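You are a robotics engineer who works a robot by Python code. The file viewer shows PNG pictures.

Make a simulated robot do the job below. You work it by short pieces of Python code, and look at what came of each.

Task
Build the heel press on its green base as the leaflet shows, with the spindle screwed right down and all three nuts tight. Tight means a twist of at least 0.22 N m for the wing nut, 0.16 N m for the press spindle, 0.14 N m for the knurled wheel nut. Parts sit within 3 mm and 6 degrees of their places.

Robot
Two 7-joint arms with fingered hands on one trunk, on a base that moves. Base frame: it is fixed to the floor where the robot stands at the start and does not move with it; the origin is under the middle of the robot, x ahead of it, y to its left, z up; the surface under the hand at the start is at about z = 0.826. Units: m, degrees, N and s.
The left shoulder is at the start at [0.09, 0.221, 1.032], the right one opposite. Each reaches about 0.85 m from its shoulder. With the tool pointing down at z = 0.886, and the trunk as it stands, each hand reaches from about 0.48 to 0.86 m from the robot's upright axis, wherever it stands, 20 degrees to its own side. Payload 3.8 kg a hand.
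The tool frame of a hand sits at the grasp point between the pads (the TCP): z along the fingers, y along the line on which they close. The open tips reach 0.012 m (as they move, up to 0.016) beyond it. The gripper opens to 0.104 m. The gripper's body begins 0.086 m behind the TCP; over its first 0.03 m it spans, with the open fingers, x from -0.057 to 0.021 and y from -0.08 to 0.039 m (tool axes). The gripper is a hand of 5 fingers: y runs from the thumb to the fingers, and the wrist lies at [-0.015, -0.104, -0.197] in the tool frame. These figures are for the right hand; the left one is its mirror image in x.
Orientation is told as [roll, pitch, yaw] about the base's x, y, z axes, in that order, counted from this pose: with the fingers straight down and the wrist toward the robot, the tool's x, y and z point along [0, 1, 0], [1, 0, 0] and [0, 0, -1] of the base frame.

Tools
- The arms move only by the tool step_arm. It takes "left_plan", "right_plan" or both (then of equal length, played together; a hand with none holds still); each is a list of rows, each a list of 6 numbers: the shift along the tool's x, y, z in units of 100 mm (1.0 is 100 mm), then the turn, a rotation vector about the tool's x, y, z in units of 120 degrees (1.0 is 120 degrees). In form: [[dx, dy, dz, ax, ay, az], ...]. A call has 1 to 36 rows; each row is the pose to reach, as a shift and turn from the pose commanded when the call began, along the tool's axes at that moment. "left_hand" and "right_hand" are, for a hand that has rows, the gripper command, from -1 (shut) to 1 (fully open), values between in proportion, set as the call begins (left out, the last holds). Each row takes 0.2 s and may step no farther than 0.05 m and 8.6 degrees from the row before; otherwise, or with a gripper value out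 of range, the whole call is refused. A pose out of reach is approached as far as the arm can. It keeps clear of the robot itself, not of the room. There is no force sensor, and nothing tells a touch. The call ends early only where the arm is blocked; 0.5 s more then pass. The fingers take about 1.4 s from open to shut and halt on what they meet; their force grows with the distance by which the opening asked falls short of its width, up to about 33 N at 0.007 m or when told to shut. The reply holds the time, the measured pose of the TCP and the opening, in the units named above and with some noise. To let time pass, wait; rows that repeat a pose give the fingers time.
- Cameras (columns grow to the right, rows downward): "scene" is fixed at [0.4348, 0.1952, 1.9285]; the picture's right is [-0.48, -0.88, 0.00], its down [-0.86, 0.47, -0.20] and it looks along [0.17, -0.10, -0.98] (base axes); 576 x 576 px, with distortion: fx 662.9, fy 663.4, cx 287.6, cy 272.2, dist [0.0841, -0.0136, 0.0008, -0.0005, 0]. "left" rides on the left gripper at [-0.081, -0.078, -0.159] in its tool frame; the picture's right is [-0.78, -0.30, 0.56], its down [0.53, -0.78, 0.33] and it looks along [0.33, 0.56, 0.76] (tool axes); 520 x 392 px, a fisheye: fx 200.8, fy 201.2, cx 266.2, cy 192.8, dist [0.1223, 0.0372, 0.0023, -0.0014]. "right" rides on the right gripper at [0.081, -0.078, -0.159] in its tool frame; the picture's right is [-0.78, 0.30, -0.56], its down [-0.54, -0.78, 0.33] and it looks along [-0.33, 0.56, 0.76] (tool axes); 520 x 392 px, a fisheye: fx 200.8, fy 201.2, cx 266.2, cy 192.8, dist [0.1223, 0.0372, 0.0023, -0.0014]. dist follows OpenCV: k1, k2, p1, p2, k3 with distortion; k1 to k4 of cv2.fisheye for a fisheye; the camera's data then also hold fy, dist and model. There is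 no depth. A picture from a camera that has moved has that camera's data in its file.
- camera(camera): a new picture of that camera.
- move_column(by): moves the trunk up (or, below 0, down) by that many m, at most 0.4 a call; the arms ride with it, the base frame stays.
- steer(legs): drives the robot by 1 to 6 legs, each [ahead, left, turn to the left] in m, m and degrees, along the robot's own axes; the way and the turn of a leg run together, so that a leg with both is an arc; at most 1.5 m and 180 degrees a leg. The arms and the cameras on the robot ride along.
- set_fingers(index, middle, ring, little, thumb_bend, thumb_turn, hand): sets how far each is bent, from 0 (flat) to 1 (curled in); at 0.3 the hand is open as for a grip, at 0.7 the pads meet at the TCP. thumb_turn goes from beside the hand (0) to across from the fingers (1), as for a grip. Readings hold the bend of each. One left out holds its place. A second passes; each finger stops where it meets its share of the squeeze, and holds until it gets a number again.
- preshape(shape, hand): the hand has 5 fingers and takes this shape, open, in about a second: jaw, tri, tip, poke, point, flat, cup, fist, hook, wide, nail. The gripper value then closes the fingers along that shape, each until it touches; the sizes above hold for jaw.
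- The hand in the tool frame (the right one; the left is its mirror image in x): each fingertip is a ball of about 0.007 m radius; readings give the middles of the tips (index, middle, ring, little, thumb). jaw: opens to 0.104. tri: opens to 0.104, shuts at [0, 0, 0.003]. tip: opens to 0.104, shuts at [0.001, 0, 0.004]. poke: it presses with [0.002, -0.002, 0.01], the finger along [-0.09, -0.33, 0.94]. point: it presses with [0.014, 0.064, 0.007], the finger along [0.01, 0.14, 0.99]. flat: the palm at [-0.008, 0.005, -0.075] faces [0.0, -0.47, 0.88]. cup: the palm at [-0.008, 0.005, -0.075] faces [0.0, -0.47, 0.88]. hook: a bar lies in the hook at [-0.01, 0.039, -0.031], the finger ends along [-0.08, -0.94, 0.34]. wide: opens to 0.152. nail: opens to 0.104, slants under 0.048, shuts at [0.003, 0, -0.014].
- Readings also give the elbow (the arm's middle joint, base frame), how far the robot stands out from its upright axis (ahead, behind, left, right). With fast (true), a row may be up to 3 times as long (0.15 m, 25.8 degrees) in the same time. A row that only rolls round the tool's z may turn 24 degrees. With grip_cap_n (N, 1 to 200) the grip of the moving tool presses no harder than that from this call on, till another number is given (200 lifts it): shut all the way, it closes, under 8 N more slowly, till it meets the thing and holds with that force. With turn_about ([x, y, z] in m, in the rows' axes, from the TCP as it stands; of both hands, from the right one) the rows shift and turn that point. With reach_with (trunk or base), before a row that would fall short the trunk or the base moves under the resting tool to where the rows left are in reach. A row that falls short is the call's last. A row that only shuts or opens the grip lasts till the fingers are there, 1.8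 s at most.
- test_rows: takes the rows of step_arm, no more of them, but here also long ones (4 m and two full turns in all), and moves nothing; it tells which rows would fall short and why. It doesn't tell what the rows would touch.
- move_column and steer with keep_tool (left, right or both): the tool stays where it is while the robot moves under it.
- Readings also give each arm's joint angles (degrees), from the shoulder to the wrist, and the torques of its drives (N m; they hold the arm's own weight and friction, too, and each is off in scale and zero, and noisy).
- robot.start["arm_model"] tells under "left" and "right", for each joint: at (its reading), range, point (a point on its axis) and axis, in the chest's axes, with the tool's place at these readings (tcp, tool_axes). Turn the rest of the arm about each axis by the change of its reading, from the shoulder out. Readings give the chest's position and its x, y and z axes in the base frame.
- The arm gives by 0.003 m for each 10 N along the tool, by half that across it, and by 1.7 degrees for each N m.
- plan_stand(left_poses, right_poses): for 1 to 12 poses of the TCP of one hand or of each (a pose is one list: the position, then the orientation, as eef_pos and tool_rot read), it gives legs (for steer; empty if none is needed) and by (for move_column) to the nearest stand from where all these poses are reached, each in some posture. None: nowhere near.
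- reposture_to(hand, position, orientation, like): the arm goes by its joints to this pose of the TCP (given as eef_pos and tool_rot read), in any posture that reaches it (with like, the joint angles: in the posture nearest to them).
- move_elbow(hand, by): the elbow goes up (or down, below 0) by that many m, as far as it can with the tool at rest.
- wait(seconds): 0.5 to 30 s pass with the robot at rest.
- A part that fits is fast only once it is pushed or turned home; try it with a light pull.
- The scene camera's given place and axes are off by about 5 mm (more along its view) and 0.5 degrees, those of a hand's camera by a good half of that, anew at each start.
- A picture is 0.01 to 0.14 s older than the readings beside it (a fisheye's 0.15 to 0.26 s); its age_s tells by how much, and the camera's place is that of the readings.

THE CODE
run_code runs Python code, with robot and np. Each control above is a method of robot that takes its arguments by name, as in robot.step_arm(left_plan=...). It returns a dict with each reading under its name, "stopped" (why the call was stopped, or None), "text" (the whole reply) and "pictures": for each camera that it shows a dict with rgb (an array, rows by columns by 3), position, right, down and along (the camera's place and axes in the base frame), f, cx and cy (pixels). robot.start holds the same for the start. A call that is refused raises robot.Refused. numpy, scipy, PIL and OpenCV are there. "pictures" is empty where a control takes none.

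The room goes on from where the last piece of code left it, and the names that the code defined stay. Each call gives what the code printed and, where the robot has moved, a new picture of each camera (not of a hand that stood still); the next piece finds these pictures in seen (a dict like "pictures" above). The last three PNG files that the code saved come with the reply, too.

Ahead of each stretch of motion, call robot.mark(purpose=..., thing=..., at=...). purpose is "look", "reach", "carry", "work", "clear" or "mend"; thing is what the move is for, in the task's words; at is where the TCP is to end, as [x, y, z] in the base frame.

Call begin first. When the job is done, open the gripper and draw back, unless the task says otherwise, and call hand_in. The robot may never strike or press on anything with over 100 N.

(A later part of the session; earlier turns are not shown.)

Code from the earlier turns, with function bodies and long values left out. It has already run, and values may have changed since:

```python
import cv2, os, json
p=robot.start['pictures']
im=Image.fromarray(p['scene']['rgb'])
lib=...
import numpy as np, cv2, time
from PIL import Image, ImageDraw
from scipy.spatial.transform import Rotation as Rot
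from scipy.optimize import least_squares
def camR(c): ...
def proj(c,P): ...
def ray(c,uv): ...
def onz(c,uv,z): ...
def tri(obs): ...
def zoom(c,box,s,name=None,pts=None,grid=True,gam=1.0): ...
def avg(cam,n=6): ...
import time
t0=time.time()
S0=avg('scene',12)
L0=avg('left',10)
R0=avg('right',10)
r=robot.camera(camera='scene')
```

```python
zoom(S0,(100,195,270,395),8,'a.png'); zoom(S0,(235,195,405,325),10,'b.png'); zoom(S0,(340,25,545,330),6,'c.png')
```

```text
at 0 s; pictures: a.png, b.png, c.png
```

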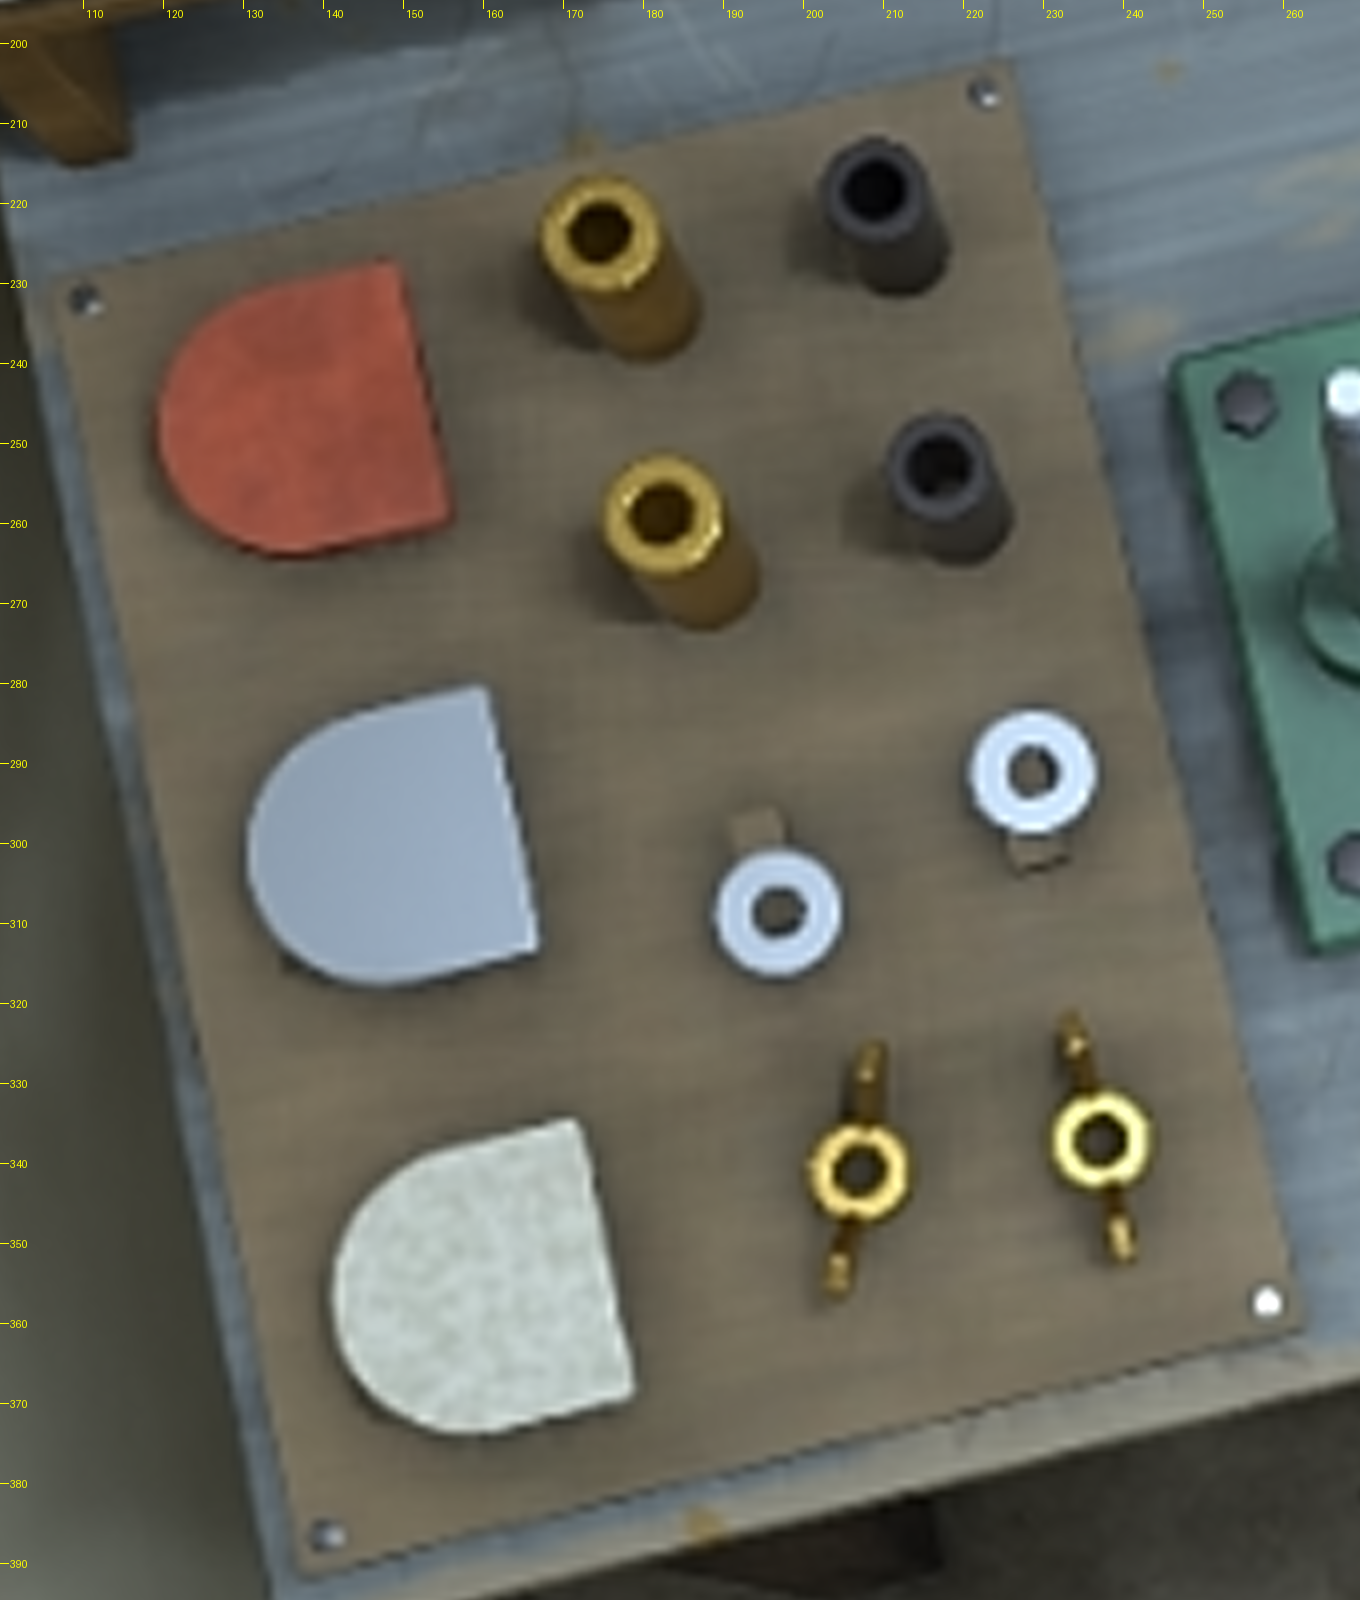

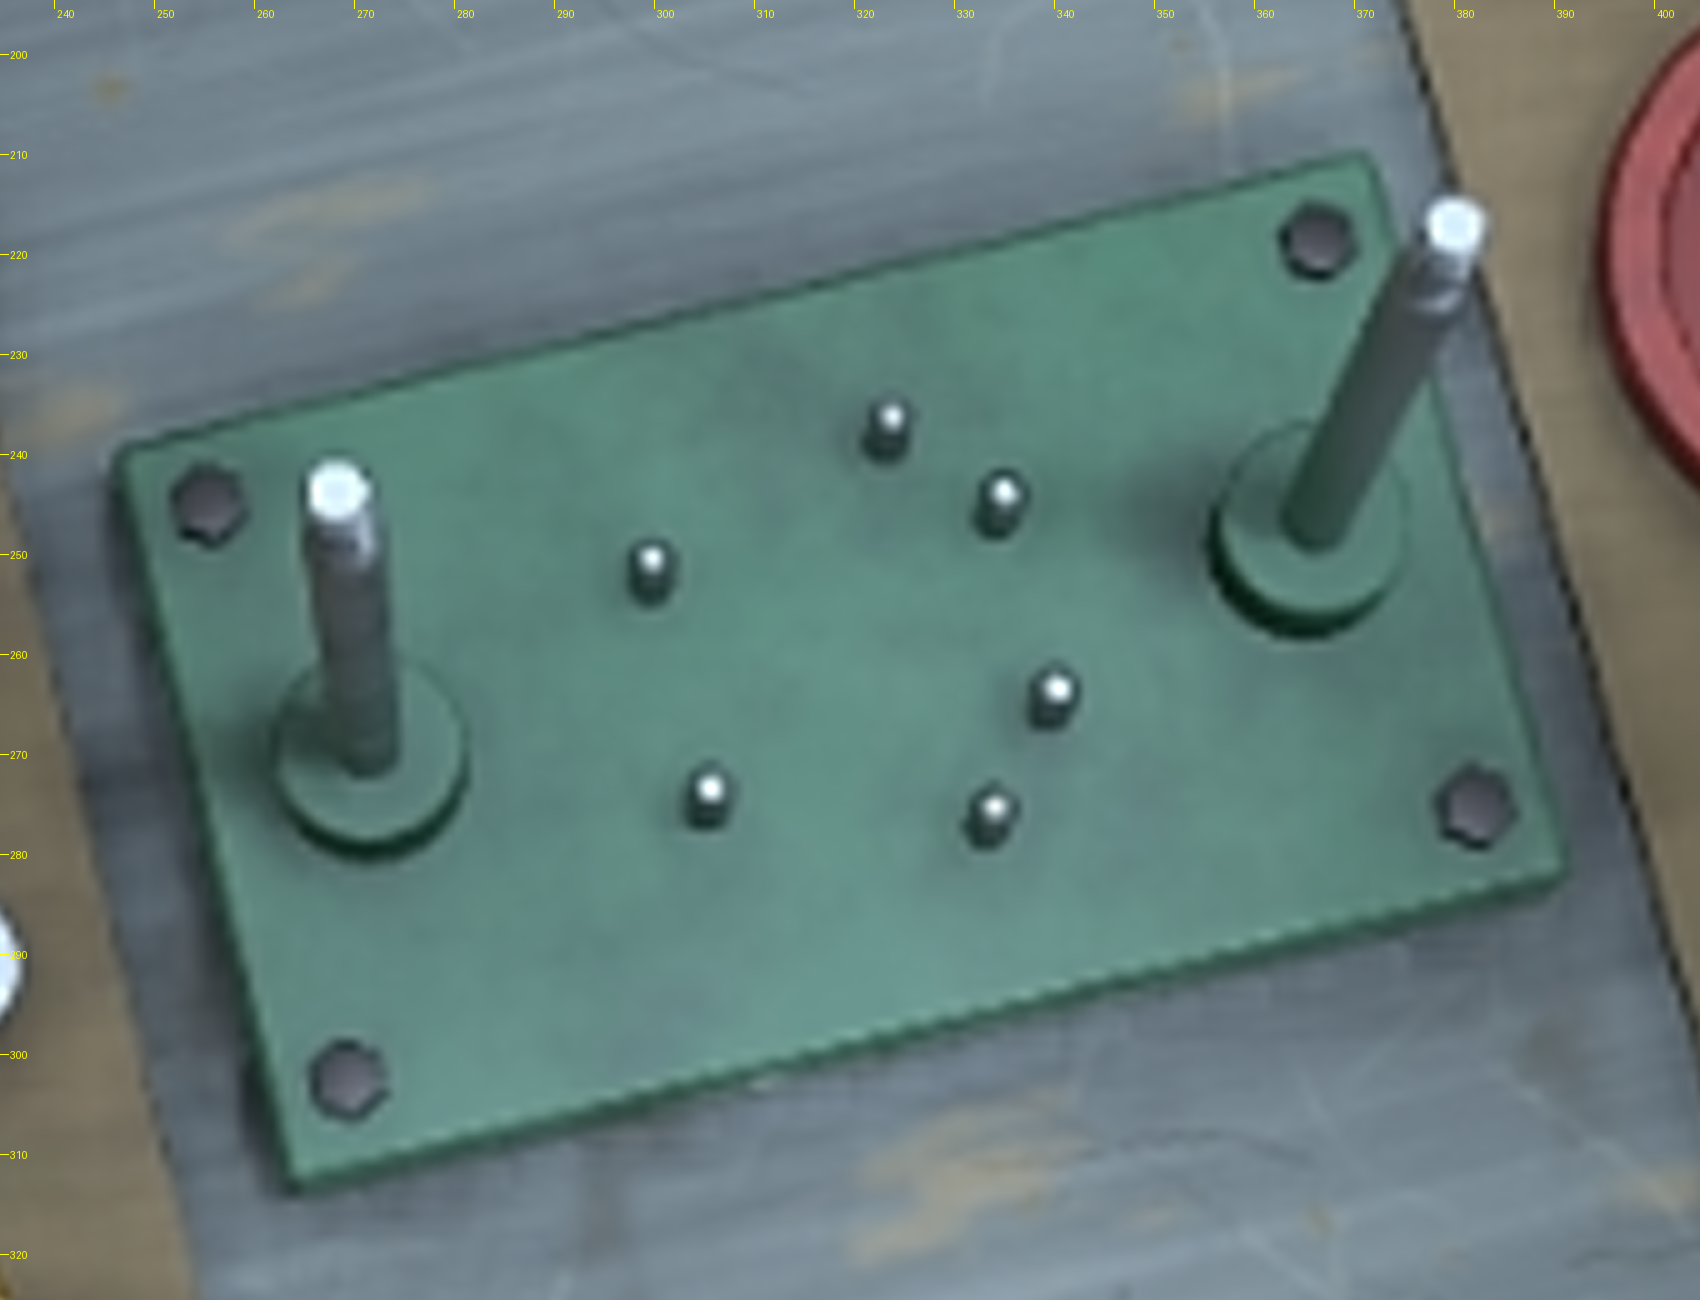

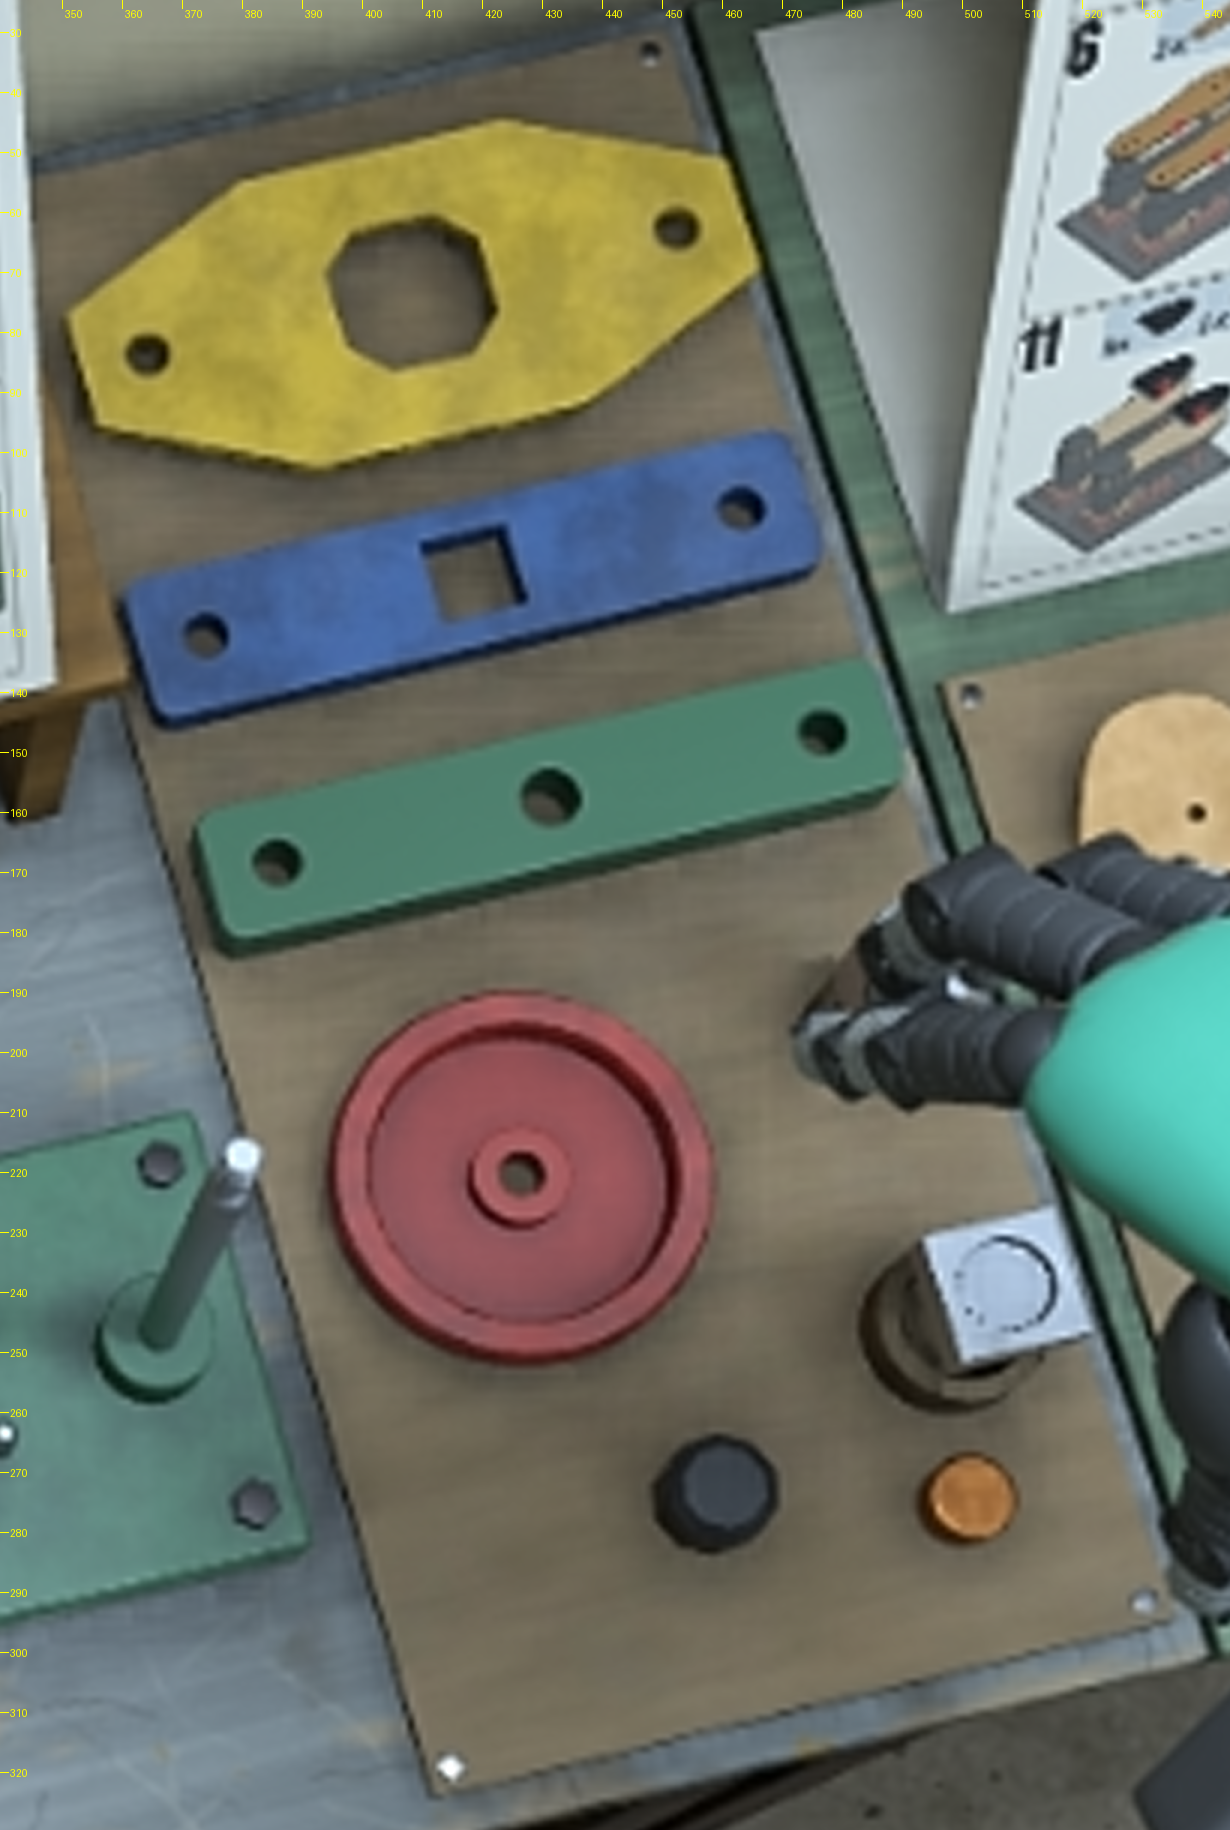

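```python
def Z(x0,y0,s): return lambda X,Y:(x0-0.5+(X+0.5)/s,y0-0.5+(Y+0.5)/s)
a=Z(100,195,8); b=Z(235,195,10); c_=Z(340,25,6); l=Z(220,0,6); r_=Z(30,0,5)
obsS=dict(sFL=a(86,300),sFR=a(986,94),sNR=a(1267,1302),sNL=a(328,1535),br1=a(600,231),br2=a(662,513),bk1=a(875,189),bk2=a(939,465),
 wa1=a(779,912),wa2=a(1033,772),wn1=a(860,1171),wn2=a(1101,1139),gF=a(485,686),gN=a(540,947),rF=a(398,260),rN=a(453,519),wF=a(577,1119),wN=a(636,1393),
 bFL=b(208,503),bFR=b(1318,239),bNR=b(1476,804),bNL=b(348,1078),pL=b(337,491),pR=b(1455,226),
 n1=b(652,558),n2=b(710,789),n3=b(892,417),n4=b(1005,491),n5=b(1058,688),n6=b(995,806),cL=b(372,748),cR=b(1315,516),
 yL=c_(147,354),yR=c_(677,228),uL=c_(206,635),uR=c_(742,508),eL=c_(277,862),eM=c_(550,796),eR=c_(822,732),wh=c_(522,1173),kn=c_(722,1489),og=c_(972,1496),ram=c_(1008,1284),tNR=c_(1144,1603),tNL=c_(451,1767))
obsL=dict(sFL=l(477,851),sFR=l(811,710),sNR=l(996,1161),sNL=l(571,1285),br1=l(648,740),br2=l(679,831),bk1=l(761,711),bk2=l(799,801),wa1=l(751,1011),wa2=l(858,939),wn1=l(794,1110),wn2=l(905,1086),
 bFL=l(934,775),bFR=l(1338,615),bNR=l(1461,786),bNL=l(1015,946),pL=l(961,538),pR=l(1434,336),yR=l(1478,177),uL=l(1280,386),uR=l(1574,267),eL=l(1362,460),eM=l(1521,398),eR=l(1678,338),wh=l(1580,584),tNL=l(1641,946),
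 gF=l(625,943),gN=l(652,1039),rF=l(587,804),rN=l(610,887),wF=l(670,1098),wN=l(700,1212),n1=l(1104,745),n2=l(1143,813),n3=l(1188,684),n4=l(1239,698),n5=l(1276,758),n6=l(1263,799),cL=l(1006,825),cR=l(1367,688))
obsR=dict(sNL=r_(67,600),sFL=r_(497,426),sFR=r_(686,636),sNR=r_(284,878),br1=r_(576,497),br2=r_(483,537),bk1=r_(633,578),bk2=r_(543,620),wa1=r_(364,655),wa2=r_(453,716),wn1=r_(273,712),wn2=r_(321,786),
 bFL=r_(620,731),bFR=r_(851,979),bNR=r_(722,1100),bNL=r_(468,826),pL=r_(602,574),pR=r_(876,873),yL=r_(1140,837),yR=r_(1286,999),uL=r_(1064,902),uR=r_(1223,1073),eL=r_(1002,965),eM=r_(1091,1058),eR=r_(1175,1147),wh=r_(938,1137),kn=r_(862,1306),og=r_(930,1415),ram=r_(1033,1355),tNL=r_(652,1268),tNR=r_(935,1519),
 gF=r_(410,543),gN=r_(325,587),rF=r_(547,484),rN=r_(472,520),wF=r_(257,616),wN=r_(155,671),n1=r_(663,837),n2=r_(604,879),n3=r_(738,884),n4=r_(734,920),n5=r_(685,959),n6=r_(642,957),cL=r_(568,785),cR=r_(775,1003))
names=list(obsS)
def pert(c,d):
    c=dict(c); R=Rot.from_rotvec(d[3:]).as_matrix()
    c['position']=np.asarray(c['position'])+d[:3]
    for k in['right','down','along']: c[k]=R@np.asarray(c[k])
    return c
cams=[S0,L0,R0]; OB=[obsS,obsL,obsR]
P0=np.array([tri([(c,o[n]) for c,o in zip(cams,OB) if n in o])[0] for n in names])
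sig=np.array([[.004,.004,.007,.0087,.0087,.0087],[.003]*3+[.005]*3,[.003]*3+[.005]*3])
def res(x):
    d=x[:18].reshape(3,6); P=x[18:].reshape(-1,3); out=[(d/sig).ravel()]
    for c,o,dd in zip(cams,OB,d):
        idx=[i for i,n in enumerate(names) if n in o]
        out.append(((proj(pert(c,dd),P[idx])-np.array([o[names[i]] for i in idx]))/0.25).ravel())
    for grp in (['sFL','sFR','sNR','sNL','tNR','tNL'],['bFL','bFR','bNR','bNL'],['pL','pR']):
        z=P[[names.index(n) for n in grp],2]; out.append((z-z.mean())/0.0005)
    return np.concatenate(out)
s=least_squares(res,np.r_[np.zeros(18),P0.ravel()],loss='soft_l1')
print(np.round(s.x[:18].reshape(3,6),4), np.sqrt(np.mean(s.fun**2)))
PT=dict(zip(names,s.x[18:].reshape(-1,3)))
for n,p0 in zip(names,P0): print(n,np.round(PT[n],4),np.round(p0,4))
```

```text
[[ 0.0003 -0.0011 -0.0063  0.0031 -0.0005 -0.0072]
 [-0.0031  0.0019 -0.0005 -0.0053 -0.0007 -0.0027]
 [ 0.0026 -0.0011  0.0016  0.0006  0.0016  0.0032]] 0.7199756496206103
sFL [0.8415 0.319  0.8164] [0.8442 0.3215 0.8141]
sFR [0.7886 0.1296 0.8164] [0.7915 0.1304 0.8128]
sNR [0.5299 0.2006 0.8162] [0.5303 0.2005 0.815 ]
sNL [0.5832 0.3908 0.8166] [0.5827 0.3905 0.8192]
br1 [0.7815 0.2151 0.878 ] [0.7834 0.2161 0.876 ]
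br2 [0.7233 0.2312 0.8776] [0.7244 0.232  0.8764]
bk1 [0.7663 0.1618 0.8651] [0.7685 0.1625 0.8626]
bk2 [0.7076 0.1779 0.8668] [0.7089 0.1785 0.865 ]
wa1 [0.6501 0.2507 0.8265] [0.6507 0.2511 0.8261]
wa2 [0.6501 0.1908 0.8272] [0.651  0.1912 0.8262]
wn1 [0.5941 0.2607 0.8278] [0.5943 0.2607 0.8283]
wn2 [0.5757 0.2145 0.8274] [0.5761 0.2145 0.8274]
gF [0.7215 0.2819 0.8304] [0.7227 0.2828 0.8292]
gN [0.668  0.2972 0.8264] [0.6699 0.2976 0.8242]
rF [0.8117 0.2561 0.8324] [0.8136 0.2573 0.8302]
rN [0.7569 0.2716 0.8298] [0.7605 0.2723 0.826 ]
wF [0.6318 0.3061 0.8299] [0.6318 0.3057 0.8313]
wN [0.5766 0.3213 0.8266] [0.5764 0.3209 0.8279]
bFL [0.6962 0.1145 0.8358] [0.6981 0.1149 0.833 ]
bFR [ 0.6448 -0.072   0.8359] [ 0.6478 -0.0734  0.831 ]
bNR [ 0.5474 -0.0456  0.8357] [ 0.5492 -0.047   0.8311]
bNL [0.599  0.141  0.8358] [0.5997 0.1411 0.8352]
pL [0.6438 0.1116 1.0231] [0.6452 0.1118 1.0215]
pR [ 0.6009 -0.0439  1.0236] [ 0.6031 -0.0449  1.0207]
n1 [0.6483 0.0557 0.8516] [0.6501 0.0556 0.8487]
n2 [0.6095 0.0665 0.852 ] [0.611  0.0662 0.8498]
n3 [0.6497 0.009  0.8517] [0.652  0.0083 0.8477]
n4 [ 6.293e-01 -7.000e-04  8.528e-01] [ 0.6315 -0.0013  0.8493]
n5 [0.5963 0.0084 0.852 ] [0.598  0.008  0.8491]
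n6 [0.5839 0.0271 0.8536] [0.5854 0.0266 0.8512]
cL [0.643  0.1119 0.8507] [0.6444 0.1121 0.8488]
cR [ 0.6011 -0.0436  0.8503] [ 0.6033 -0.0442  0.847 ]
yL [ 0.8598 -0.1937  0.8329] [ 0.8702 -0.1998  0.8179]
yR [ 0.8176 -0.3495  0.8314] [ 0.8286 -0.3596  0.8172]
uL [ 0.7769 -0.1656  0.8297] [ 0.7839 -0.1694  0.8203]
uR [ 0.7338 -0.3205  0.8301] [ 0.7423 -0.3291  0.8169]
eL [ 0.705  -0.1456  0.8384] [ 0.7105 -0.149   0.83  ]
eM [ 0.684  -0.2237  0.8375] [ 0.6901 -0.2291  0.8272]
eR [ 0.6621 -0.3008  0.8376] [ 0.6687 -0.3086  0.8255]
wh [ 0.5932 -0.161   0.8299] [ 0.5962 -0.1636  0.8231]
kn [ 0.4886 -0.1615  0.8308] [ 0.4892 -0.1652  0.8238]
og [ 0.4536 -0.2226  0.8244] [ 0.4555 -0.2364  0.7922]
ram [ 0.497  -0.243   0.8758] [ 0.5024 -0.2626  0.8351]
tNR [ 0.4052 -0.2504  0.8164] [ 0.4046 -0.2936  0.7149]
tNL [ 0.4586 -0.0587  0.8163] [ 0.4597 -0.0601  0.8127]
at 0 s; pictures: none, as the robot has not moved
```

```python
D=s.x[:18].reshape(3,6)
S0c,L0c,R0c=[pert(c,d) for c,d in zip(cams,D)]
C0=(PT['pL']+PT['pR'])/2; v=PT['pL']-PT['pR']; print(C0,np.linalg.norm(v), np.degrees(np.arctan2(v[1],v[0]))-90)
for a1,a2 in [('bFL','bFR'),('bNL','bNR'),('sFL','sFR'),('sNL','sNR'),('yL','yR'),('uL','uR'),('eL','eR'),('tNL','tNR')]:
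    v=PT[a1]-PT[a2]; print(a1,np.linalg.norm(v).round(4), (np.degrees(np.arctan2(v[1],v[0]))-90).round(2))
# leaflet plane
lf={'BL':[(S0c,(415/5-.4,993/5-.4)),(L0c,l(368,702)),(R0c,r_(543,251))],'BR':[(S0c,(1748/5-.4,693/5-.4)),(L0c,l(1200,303)),(R0c,r_(1027,782))]}
for k in lf: print(k,tri(lf[k]))
BL=tri(lf['BL'])[0]; BR=tri(lf['BR'])[0]
P2,_=tri([(S0c,(78/5,188/5)),(L0c,l(107,212))]); print(P2,_)
P3,_=tri([(S0c,(632/5,78/5)),(L0c,l(362,32)),(R0c,r_(1027,38))]); print(P3,_)
ex=(BR-BL)/np.linalg.norm(BR-BL); ey=P3-BL; ey-=ex*(ey@ex); ey/=np.linalg.norm(ey); print(ex,ey)
def rect(c,o,ex,ey,xr,yr,res):
    X,Y=np.meshgrid(np.arange(xr[0],xr[1],res),np.arange(yr[1],yr[0],-res))
    uv=proj(c,o+X[...,None]*ex+Y[...,None]*ey).astype(np.float32)
    return np.clip(cv2.remap(c['rgb'].astype(np.float32),uv[...,0],uv[...,1],cv2.INTER_LANCZOS4),0,255).astype(np.uint8)
W=np.linalg.norm(BR-BL)
Image.fromarray(rect(S0c,BL,ex,ey,(0,W/2+.01),(0,0.28),0.00016)).save('a.png')
Image.fromarray(rect(S0c,BL,ex,ey,(W/2-.01,W),(0,0.28),0.00016)).save('b.png')
print('TR',tri([(R0c,r_(1464,386))]) if 0 else '')
```

```text
[0.62235676 0.03385229 1.02333053] 0.16129710344633463 -15.453734887736431
bFL 0.1935 -15.4
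bNL 0.1936 -15.45
sFL 0.1967 -15.59
sNL 0.1976 -15.64
yL 0.1615 -15.15
uL 0.1608 -15.56
eL 0.161 -15.45
tNL 0.199 -15.55
BL (array([0.86573953, 0.31811579, 0.9377544 ]), [array([ 0.  , -0.14]), array([-0.24, -0.27]), array([-0.25,  0.38])])
BR (array([ 0.75070843, -0.08877105,  0.93980204]), [array([-0.33, -0.1 ]), array([ 0.09, -0.17]), array([-0.1 ,  0.17])])
[0.98824298 0.26966298 1.16637043] [array([-0.07,  0.02]), array([ 0.03, -0.02])]
[0.95180182 0.13831909 1.16466913] [array([-0.21,  0.43]), array([-0.15, -0.14]), array([0.15, 0.24])]
[-0.27204436 -0.96227253  0.0048426 ] [ 0.48542051 -0.13288471  0.86412301]
TR
at 0 s; pictures: a.png, b.png
```

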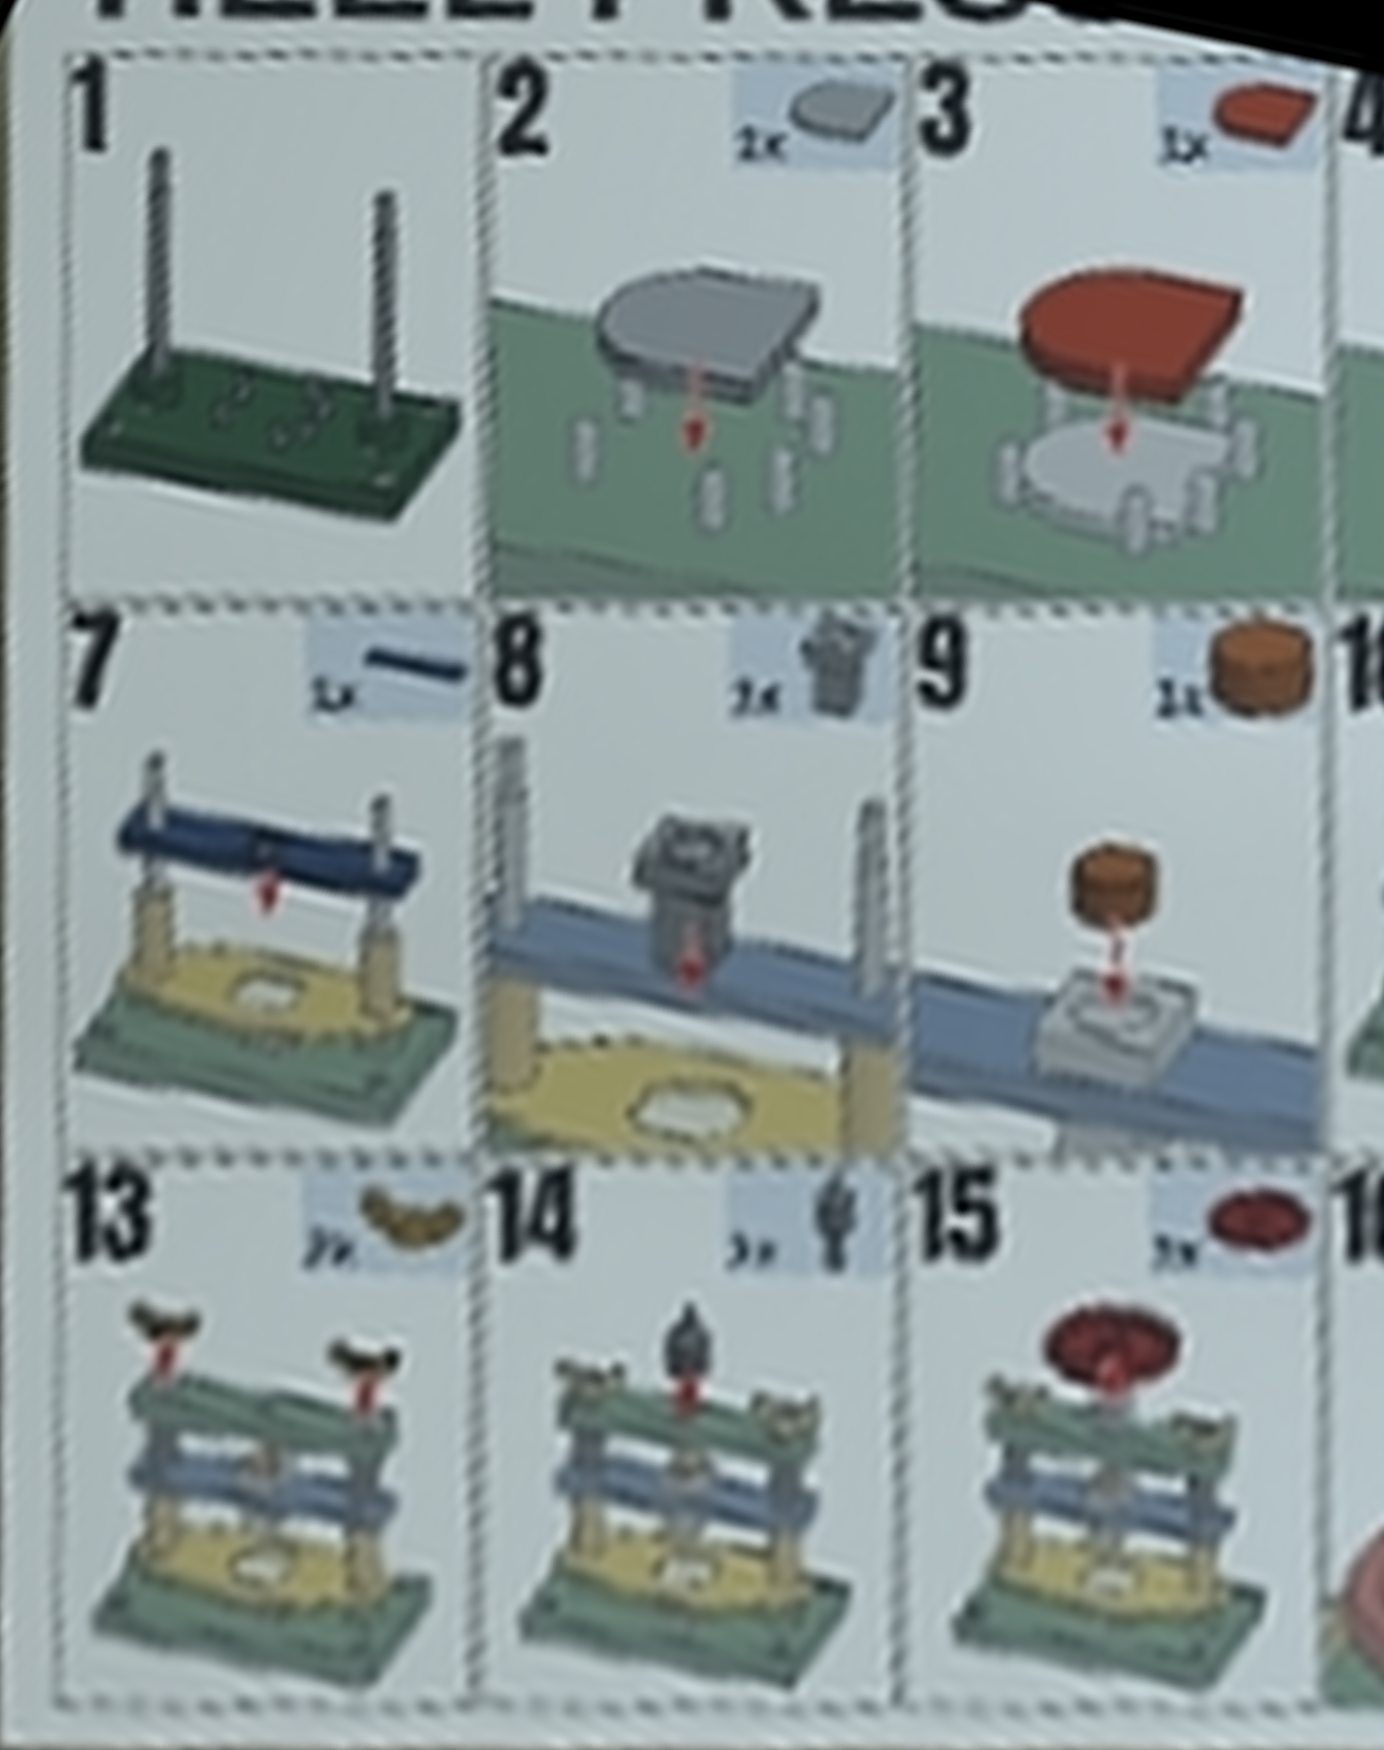

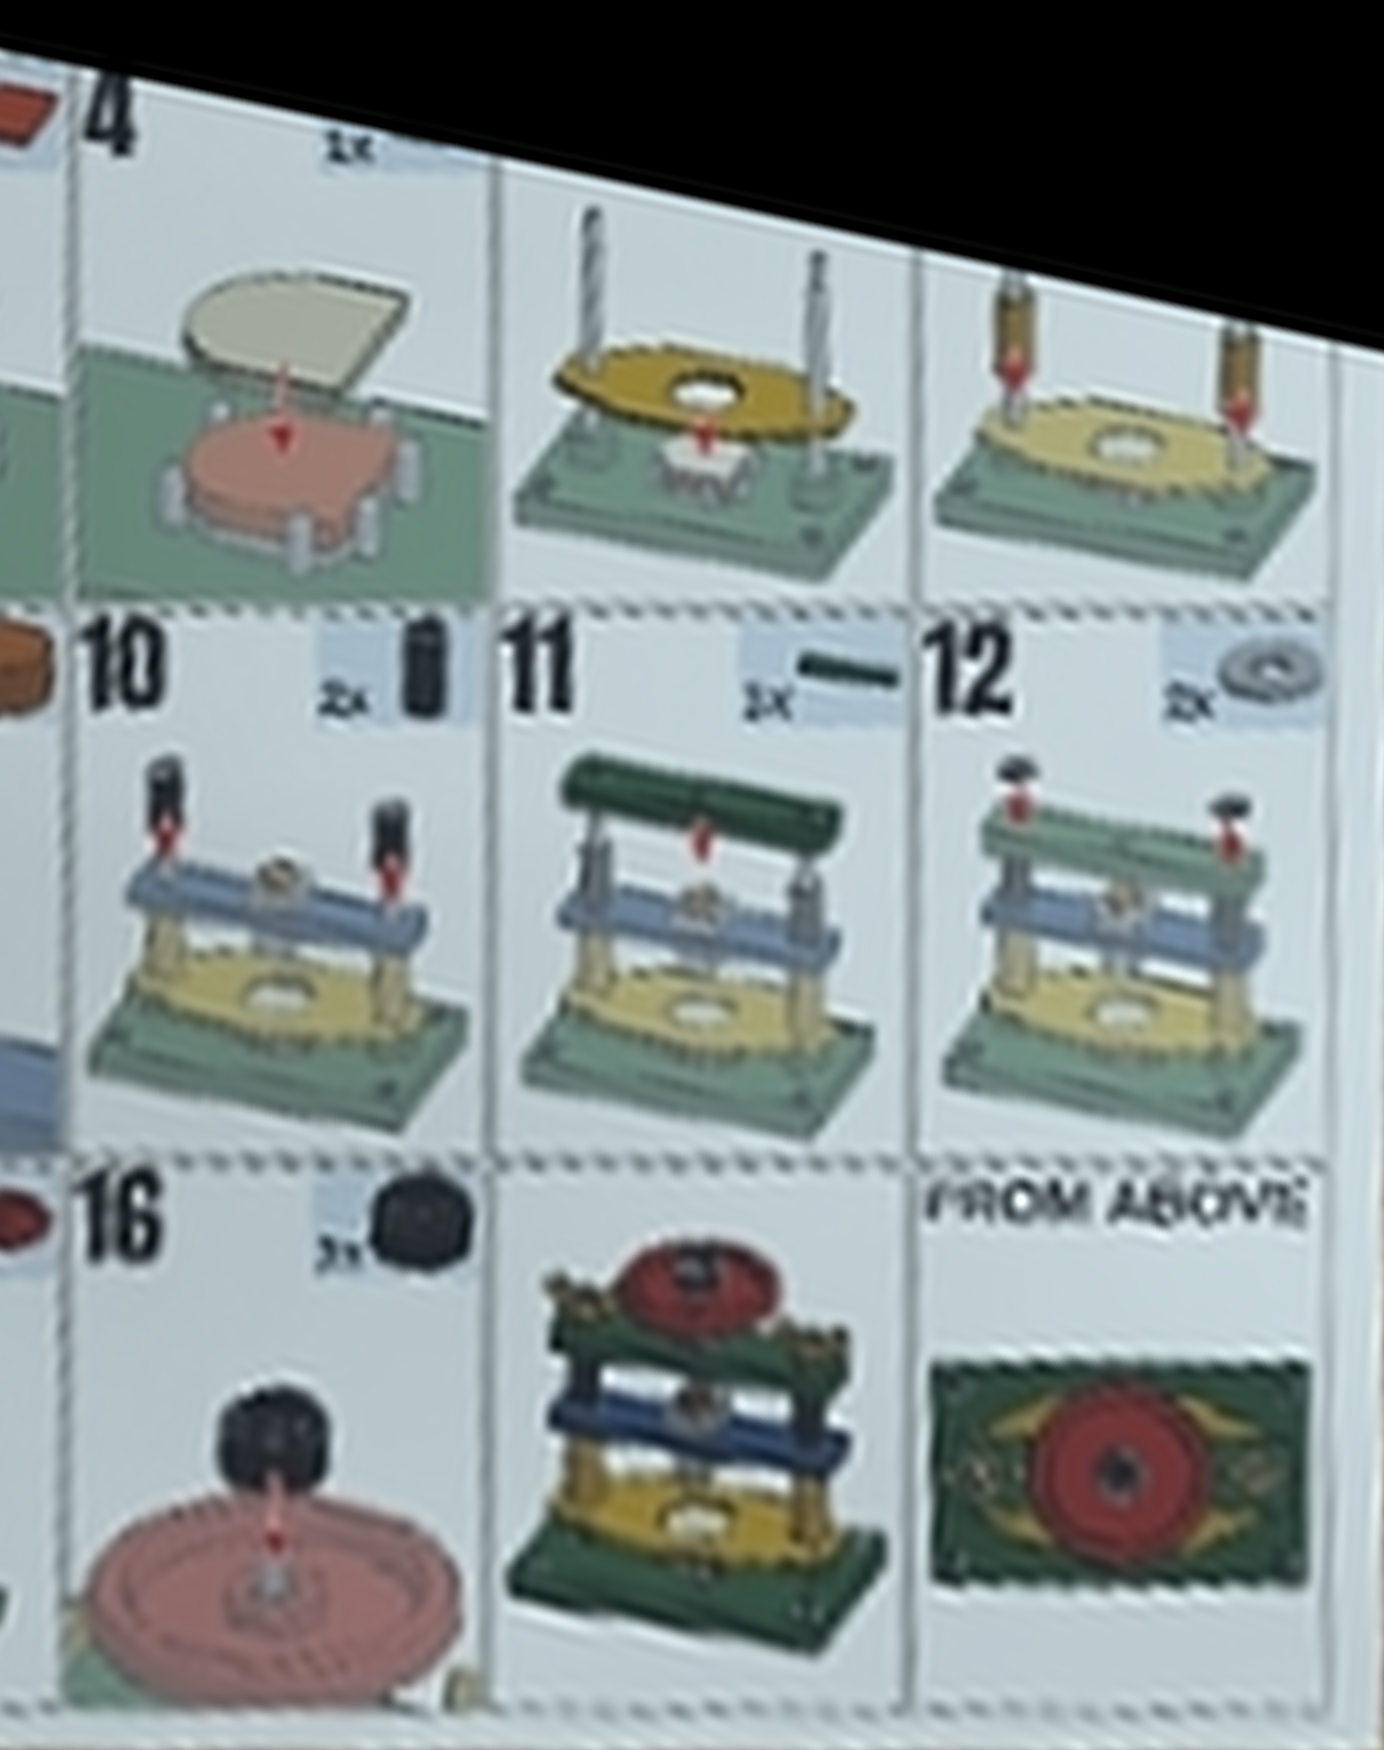

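```python
lib2 = r'''
R0T=np.array([[0,1,0],[1,0,0],[0,0,-1.]]).T
def rpy2R(r): return Rot.from_euler('xyz',r,degrees=True).as_matrix()@R0T
def R2rpy(R): return Rot.from_matrix(R@R0T.T).as_euler('xyz',degrees=True)
def Rz(a): return Rot.from_euler('z',a,degrees=True).as_matrix()
def RV(v): return Rot.from_rotvec(np.radians(np.asarray(v,float))).as_matrix()
def W(u,v=None,z=None):
    p=np.asarray(u,float) if v is None else np.array([u,v,z],float)
    return p@Rz(BY).T+np.array([BC[0],BC[1],0])
def B(P): return (np.asarray(P,float)-np.array([BC[0],BC[1],0]))@Rz(BY)
def ori(yaw=0,roll=0,pitch=0): return rpy2R([roll,pitch,yaw+BY])
AM=robot.start['arm_model']
def chest(r): return np.array(r['chest position']),np.array(r['chest axes']).T
def fk(h,q,ch,full=False):
    m=AM[h]; R=np.eye(3); t=np.zeros(3); pts=[]; axs=[]
    for i in range(7):
        p=np.array(m['point'][i]); a=np.array(m['axis'][i]); a=a/np.linalg.norm(a)
        pts.append(R@p+t); axs.append(R@a)
        Ri=Rot.from_rotvec(a*np.radians(q[i]-m['at'][i])).as_matrix()
        t=t+R@(p-Ri@p); R=R@Ri
    P=R@np.array(m['tcp'])+t; Rt=R@np.array(m['tool_axes']).T
    cp,cR=ch
    if full: return cp+cR@P,cR@Rt,np.array(pts)@cR.T+cp,np.array(axs)@cR.T
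    return cp+cR@P,cR@Rt
def jac(h,q,ch):
    P,R,pts,axs=fk(h,q,ch,True)
    return np.vstack([np.cross(axs,P-pts).T,axs.T]),P,R
def ik(h,P,R,q0,ch,it=80,mid=0.02,marg=1.0):
    rg=np.array(AM[h]['range']); q=np.array(q0,float); md=rg.mean(1); hw=(rg[:,1]-rg[:,0])/2
    for k in range(it):
        J,p,r=jac(h,q,ch); e=np.r_[P-p,Rot.from_matrix(R@r.T).as_rotvec()*0.2]; J=J*np.r_[1,1,1,.2,.2,.2][:,None]
        w=np.ones(7)
        for _ in range(2):
            Jw=J*w; Ji=Jw.T@np.linalg.inv(Jw@Jw.T+1e-4*np.eye(6))
            g=-((q-md)/hw)**5*mid*10*(k<it-15)
            dq=Ji@e+w*(g-Ji@(Jw@g))
            bad=((q>=rg[:,1]-marg-1e-6)&(dq>0))|((q<=rg[:,0]+marg+1e-6)&(dq<0))
            if not bad.any(): break
            w[bad]=0
        dq=np.degrees(dq); dq*=min(1,10/max(np.abs(dq).max(),1e-9))
        q=np.clip(q+dq,rg[:,0]+marg,rg[:,1]-marg)
    p,r=fk(h,q,ch)
    return q,np.linalg.norm(P-p),np.degrees(np.linalg.norm(Rot.from_matrix(R@r.T).as_rotvec()))
'''
open('lib2.py','w').write(lib2); exec(lib2)
BC=C0[:2].copy(); BY=-15.45
np.set_printoptions(precision=4,suppress=True,linewidth=170)
for n in names: print(n,B(PT[n]),end='; ')
st=robot.start
for h in ['left','right']:
    p,R=fk(h,st[h+'_joint angles'],chest(st)); print('\n',p,R2rpy(R))
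print('BL',B(BL),B(BR))
def top(c,z,ur,vr,res,name=None,step=0.02):
    im=Image.fromarray(rect(c,W(0,0,z),-Rz(BY)[:,1],Rz(BY)[:,0],(-vr[1],-vr[0]),ur,res)); d=ImageDraw.Draw(im)
    for u in np.arange(np.ceil(ur[0]/step)*step,ur[1],step):
        for v in np.arange(np.ceil(vr[0]/step)*step,vr[1],step):
            X=(vr[1]-v)/res; Y=(ur[1]-u)/res; d.ellipse([X-1,Y-1,X+1,Y+1],fill=(255,0,255))
        d.text((2,(ur[1]-u)/res-5),'%d'%round(u*1000),fill=(255,255,0))
    for v in np.arange(np.ceil(vr[0]/step)*step,vr[1],step): d.text(((vr[1]-v)/res-8,2),'%d'%round(v*1000),fill=(255,255,0))
    if name: im.save(name)
    return im
top(S0c,0.829,(-0.17,0.36),(-0.37,0.36),0.0004,'a.png')
```

```text
sFL [0.1353 0.3332 0.8164]; sFR [0.1348 0.1365 0.8164]; sNR [-0.1335  0.1361  0.8162]; sNL [-0.1328  0.3336  0.8166]; br1 [0.1051 0.2171 0.878 ]; br2 [0.0447 0.2171 0.8776]; bk1 [0.1046 0.1616 0.8651]; bk2 [0.0438 0.1615 0.8668]; wa1 [-0.0311  0.2164  0.8265]; wa2 [-0.0151  0.1587  0.8272]; wn1 [-0.0877  0.2111  0.8278]; wn2 [-0.0931  0.1617  0.8274]; gF [0.0295 0.2655 0.8304]; gN [-0.0262  0.266   0.8264]; rF [0.1233 0.2647 0.8324]; rN [0.0664 0.265  0.8298]; wF [-0.0634  0.2649  0.8299]; wN [-0.1207  0.2649  0.8266]; bFL [0.0497 0.0974 0.8358]; bFR [ 0.0498 -0.0961  0.8359]; bNR [-0.0511 -0.0965  0.8357]; bNL [-0.0511  0.0971  0.8358]; pL [0.     0.0806 1.0231]; pR [-0.     -0.0806  1.0236]; n1 [0.0191 0.028  0.8516]; n2 [-0.021  0.028  0.852]; n3 [ 0.033  -0.0167  0.8517]; n4 [ 0.016  -0.0315  0.8528]; n5 [-0.0183 -0.0315  0.852 ]; n6 [-0.0353 -0.0168  0.8536]; cL [-0.0009  0.0807  0.8507]; cR [ 0.0001 -0.0804  0.8503]; yL [ 0.2895 -0.1561  0.8329]; yR [ 0.2903 -0.3175  0.8314]; uL [ 0.2021 -0.1511  0.8297]; uR [ 0.2018 -0.3119  0.8301]; eL [ 0.1275 -0.1509  0.8384]; eM [ 0.128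  -0.2318  0.8375]; eR [ 0.1275 -0.3119  0.8376]; wh [ 0.0238 -0.1956  0.8299]; kn [-0.0769 -0.2239  0.8308]; og [-0.0944 -0.2921  0.8244]; ram [-0.0471 -0.3002  0.8758]; tNR [-0.1336 -0.3318  0.8164]; tNL [-0.1332 -0.1328  0.8163]; 
 [0.4382 0.3624 1.1888] [ 0.0115 -0.0044  0.0451]

 [ 0.4742 -0.1092  1.2071] [-0.0369 -0.0321  0.0013]
BL [0.1589 0.3388 0.9378] [ 0.1564 -0.084   0.9398]
at 0 s; pictures: a.png
```

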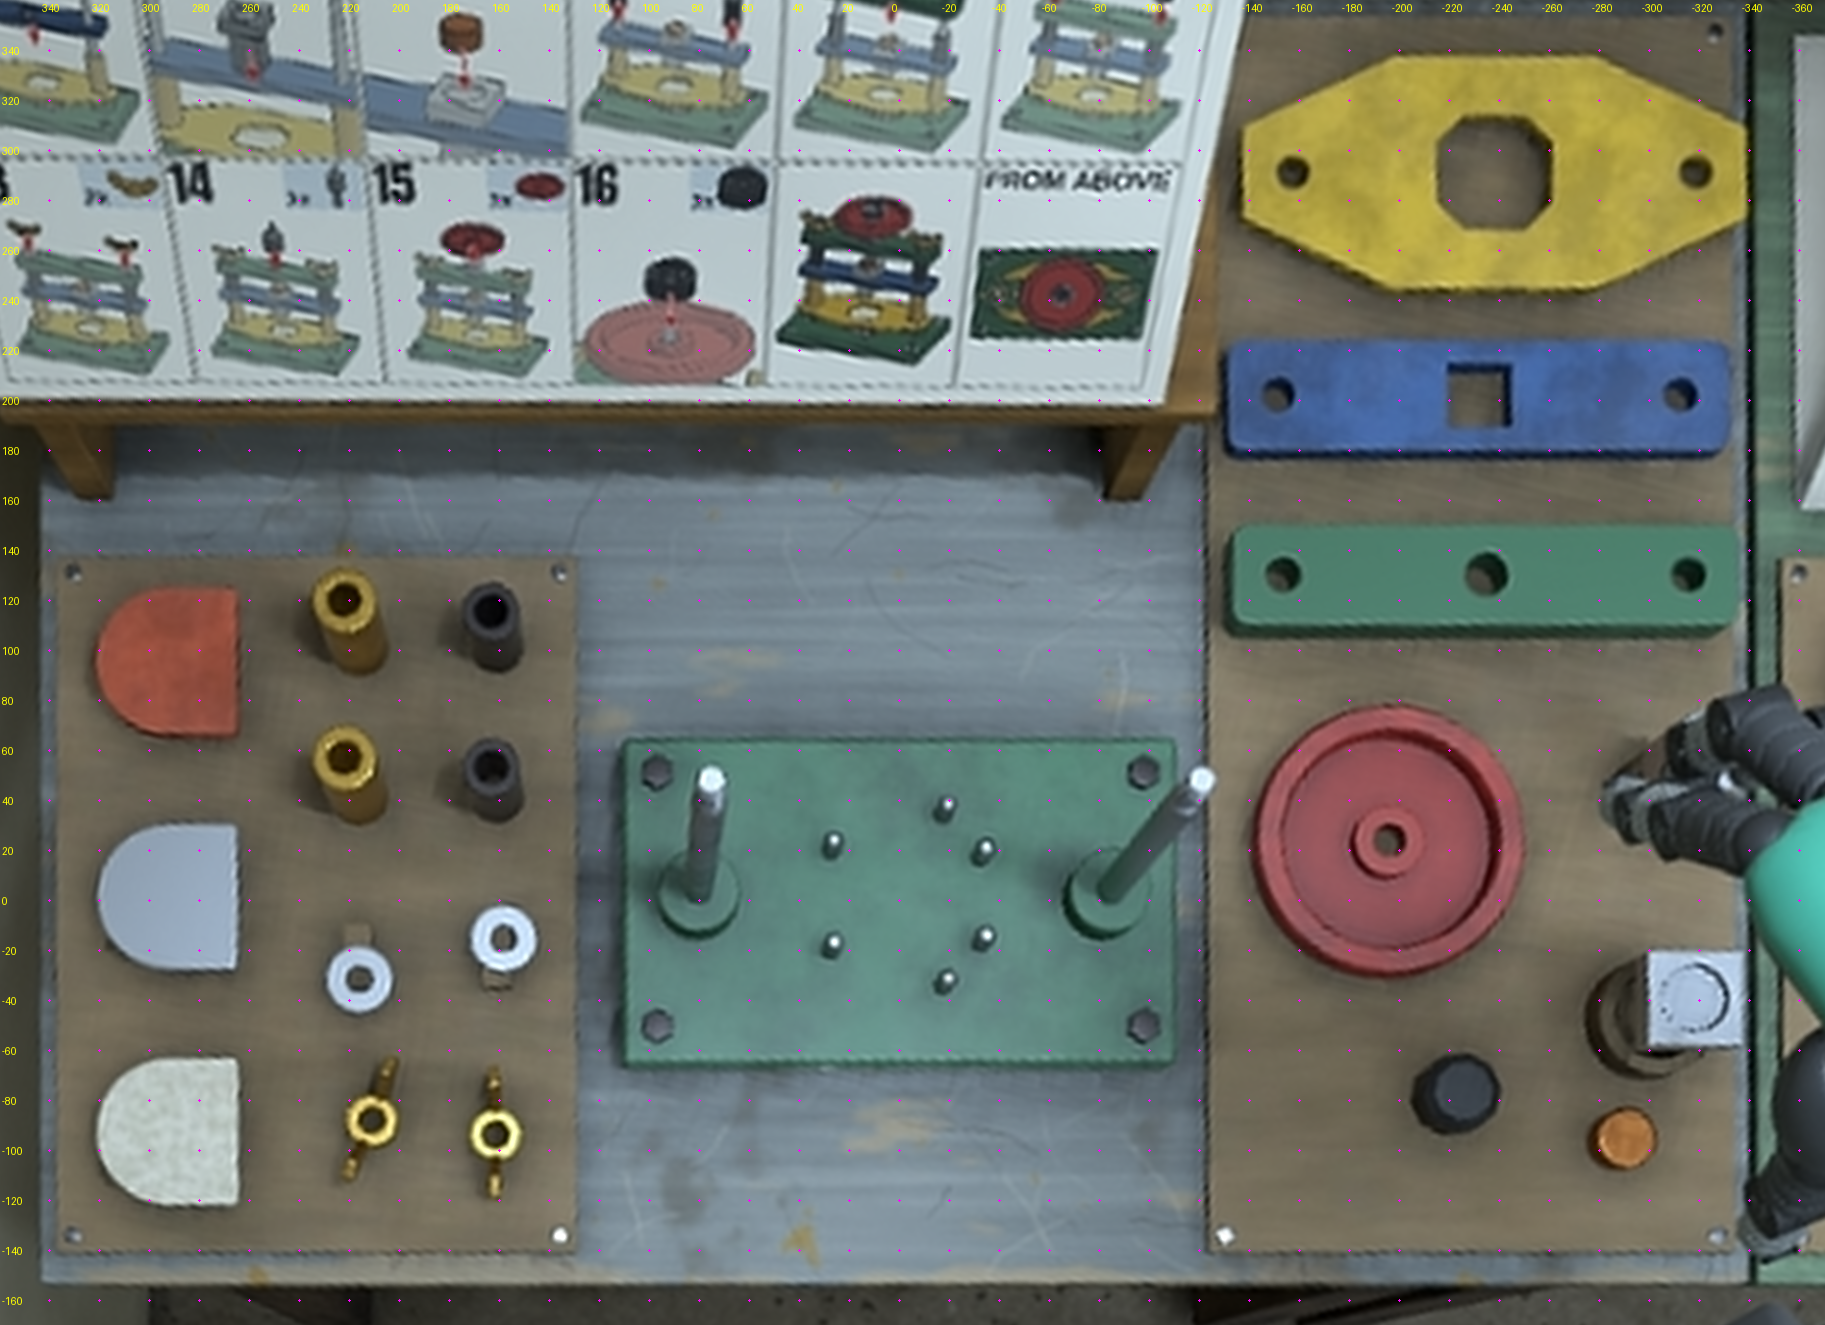

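```python
zoom(S0,(0,130,300,576),3,'a.png',gam=0.6); zoom(L0,(130,0,450,392),3,'b.png',gam=0.6)
for uv in [(165,400),(178,490),(194,574)]: print(B(onz(S0c,uv,0)))
for uv in [(345,250),(355,330),(362,385)]: print(B(onz(L0c,uv,0)))
print(B(st['left_elbow']),B(st['left_eef_pos']),B([0,0,0]),B([0.09,0.221,1.032]),B([0.09,-0.221,1.032]))
```

```text
[-0.1199  0.4425  0.    ]
[-0.3647  0.4545  0.    ]
[-0.5811  0.4542  0.    ]
[-0.1384  0.4317  0.    ]
[-0.6224  0.4599  0.    ]
[-0.9371  0.4657  0.    ]
[-0.5322  0.3193  1.1084] [-0.2648  0.2665  1.1895] [-0.5908 -0.1984  0.    ] [-0.563   0.0386  1.032 ] [-0.4452 -0.3875  1.032 ]
at 0 s; pictures: a.png, b.png
```

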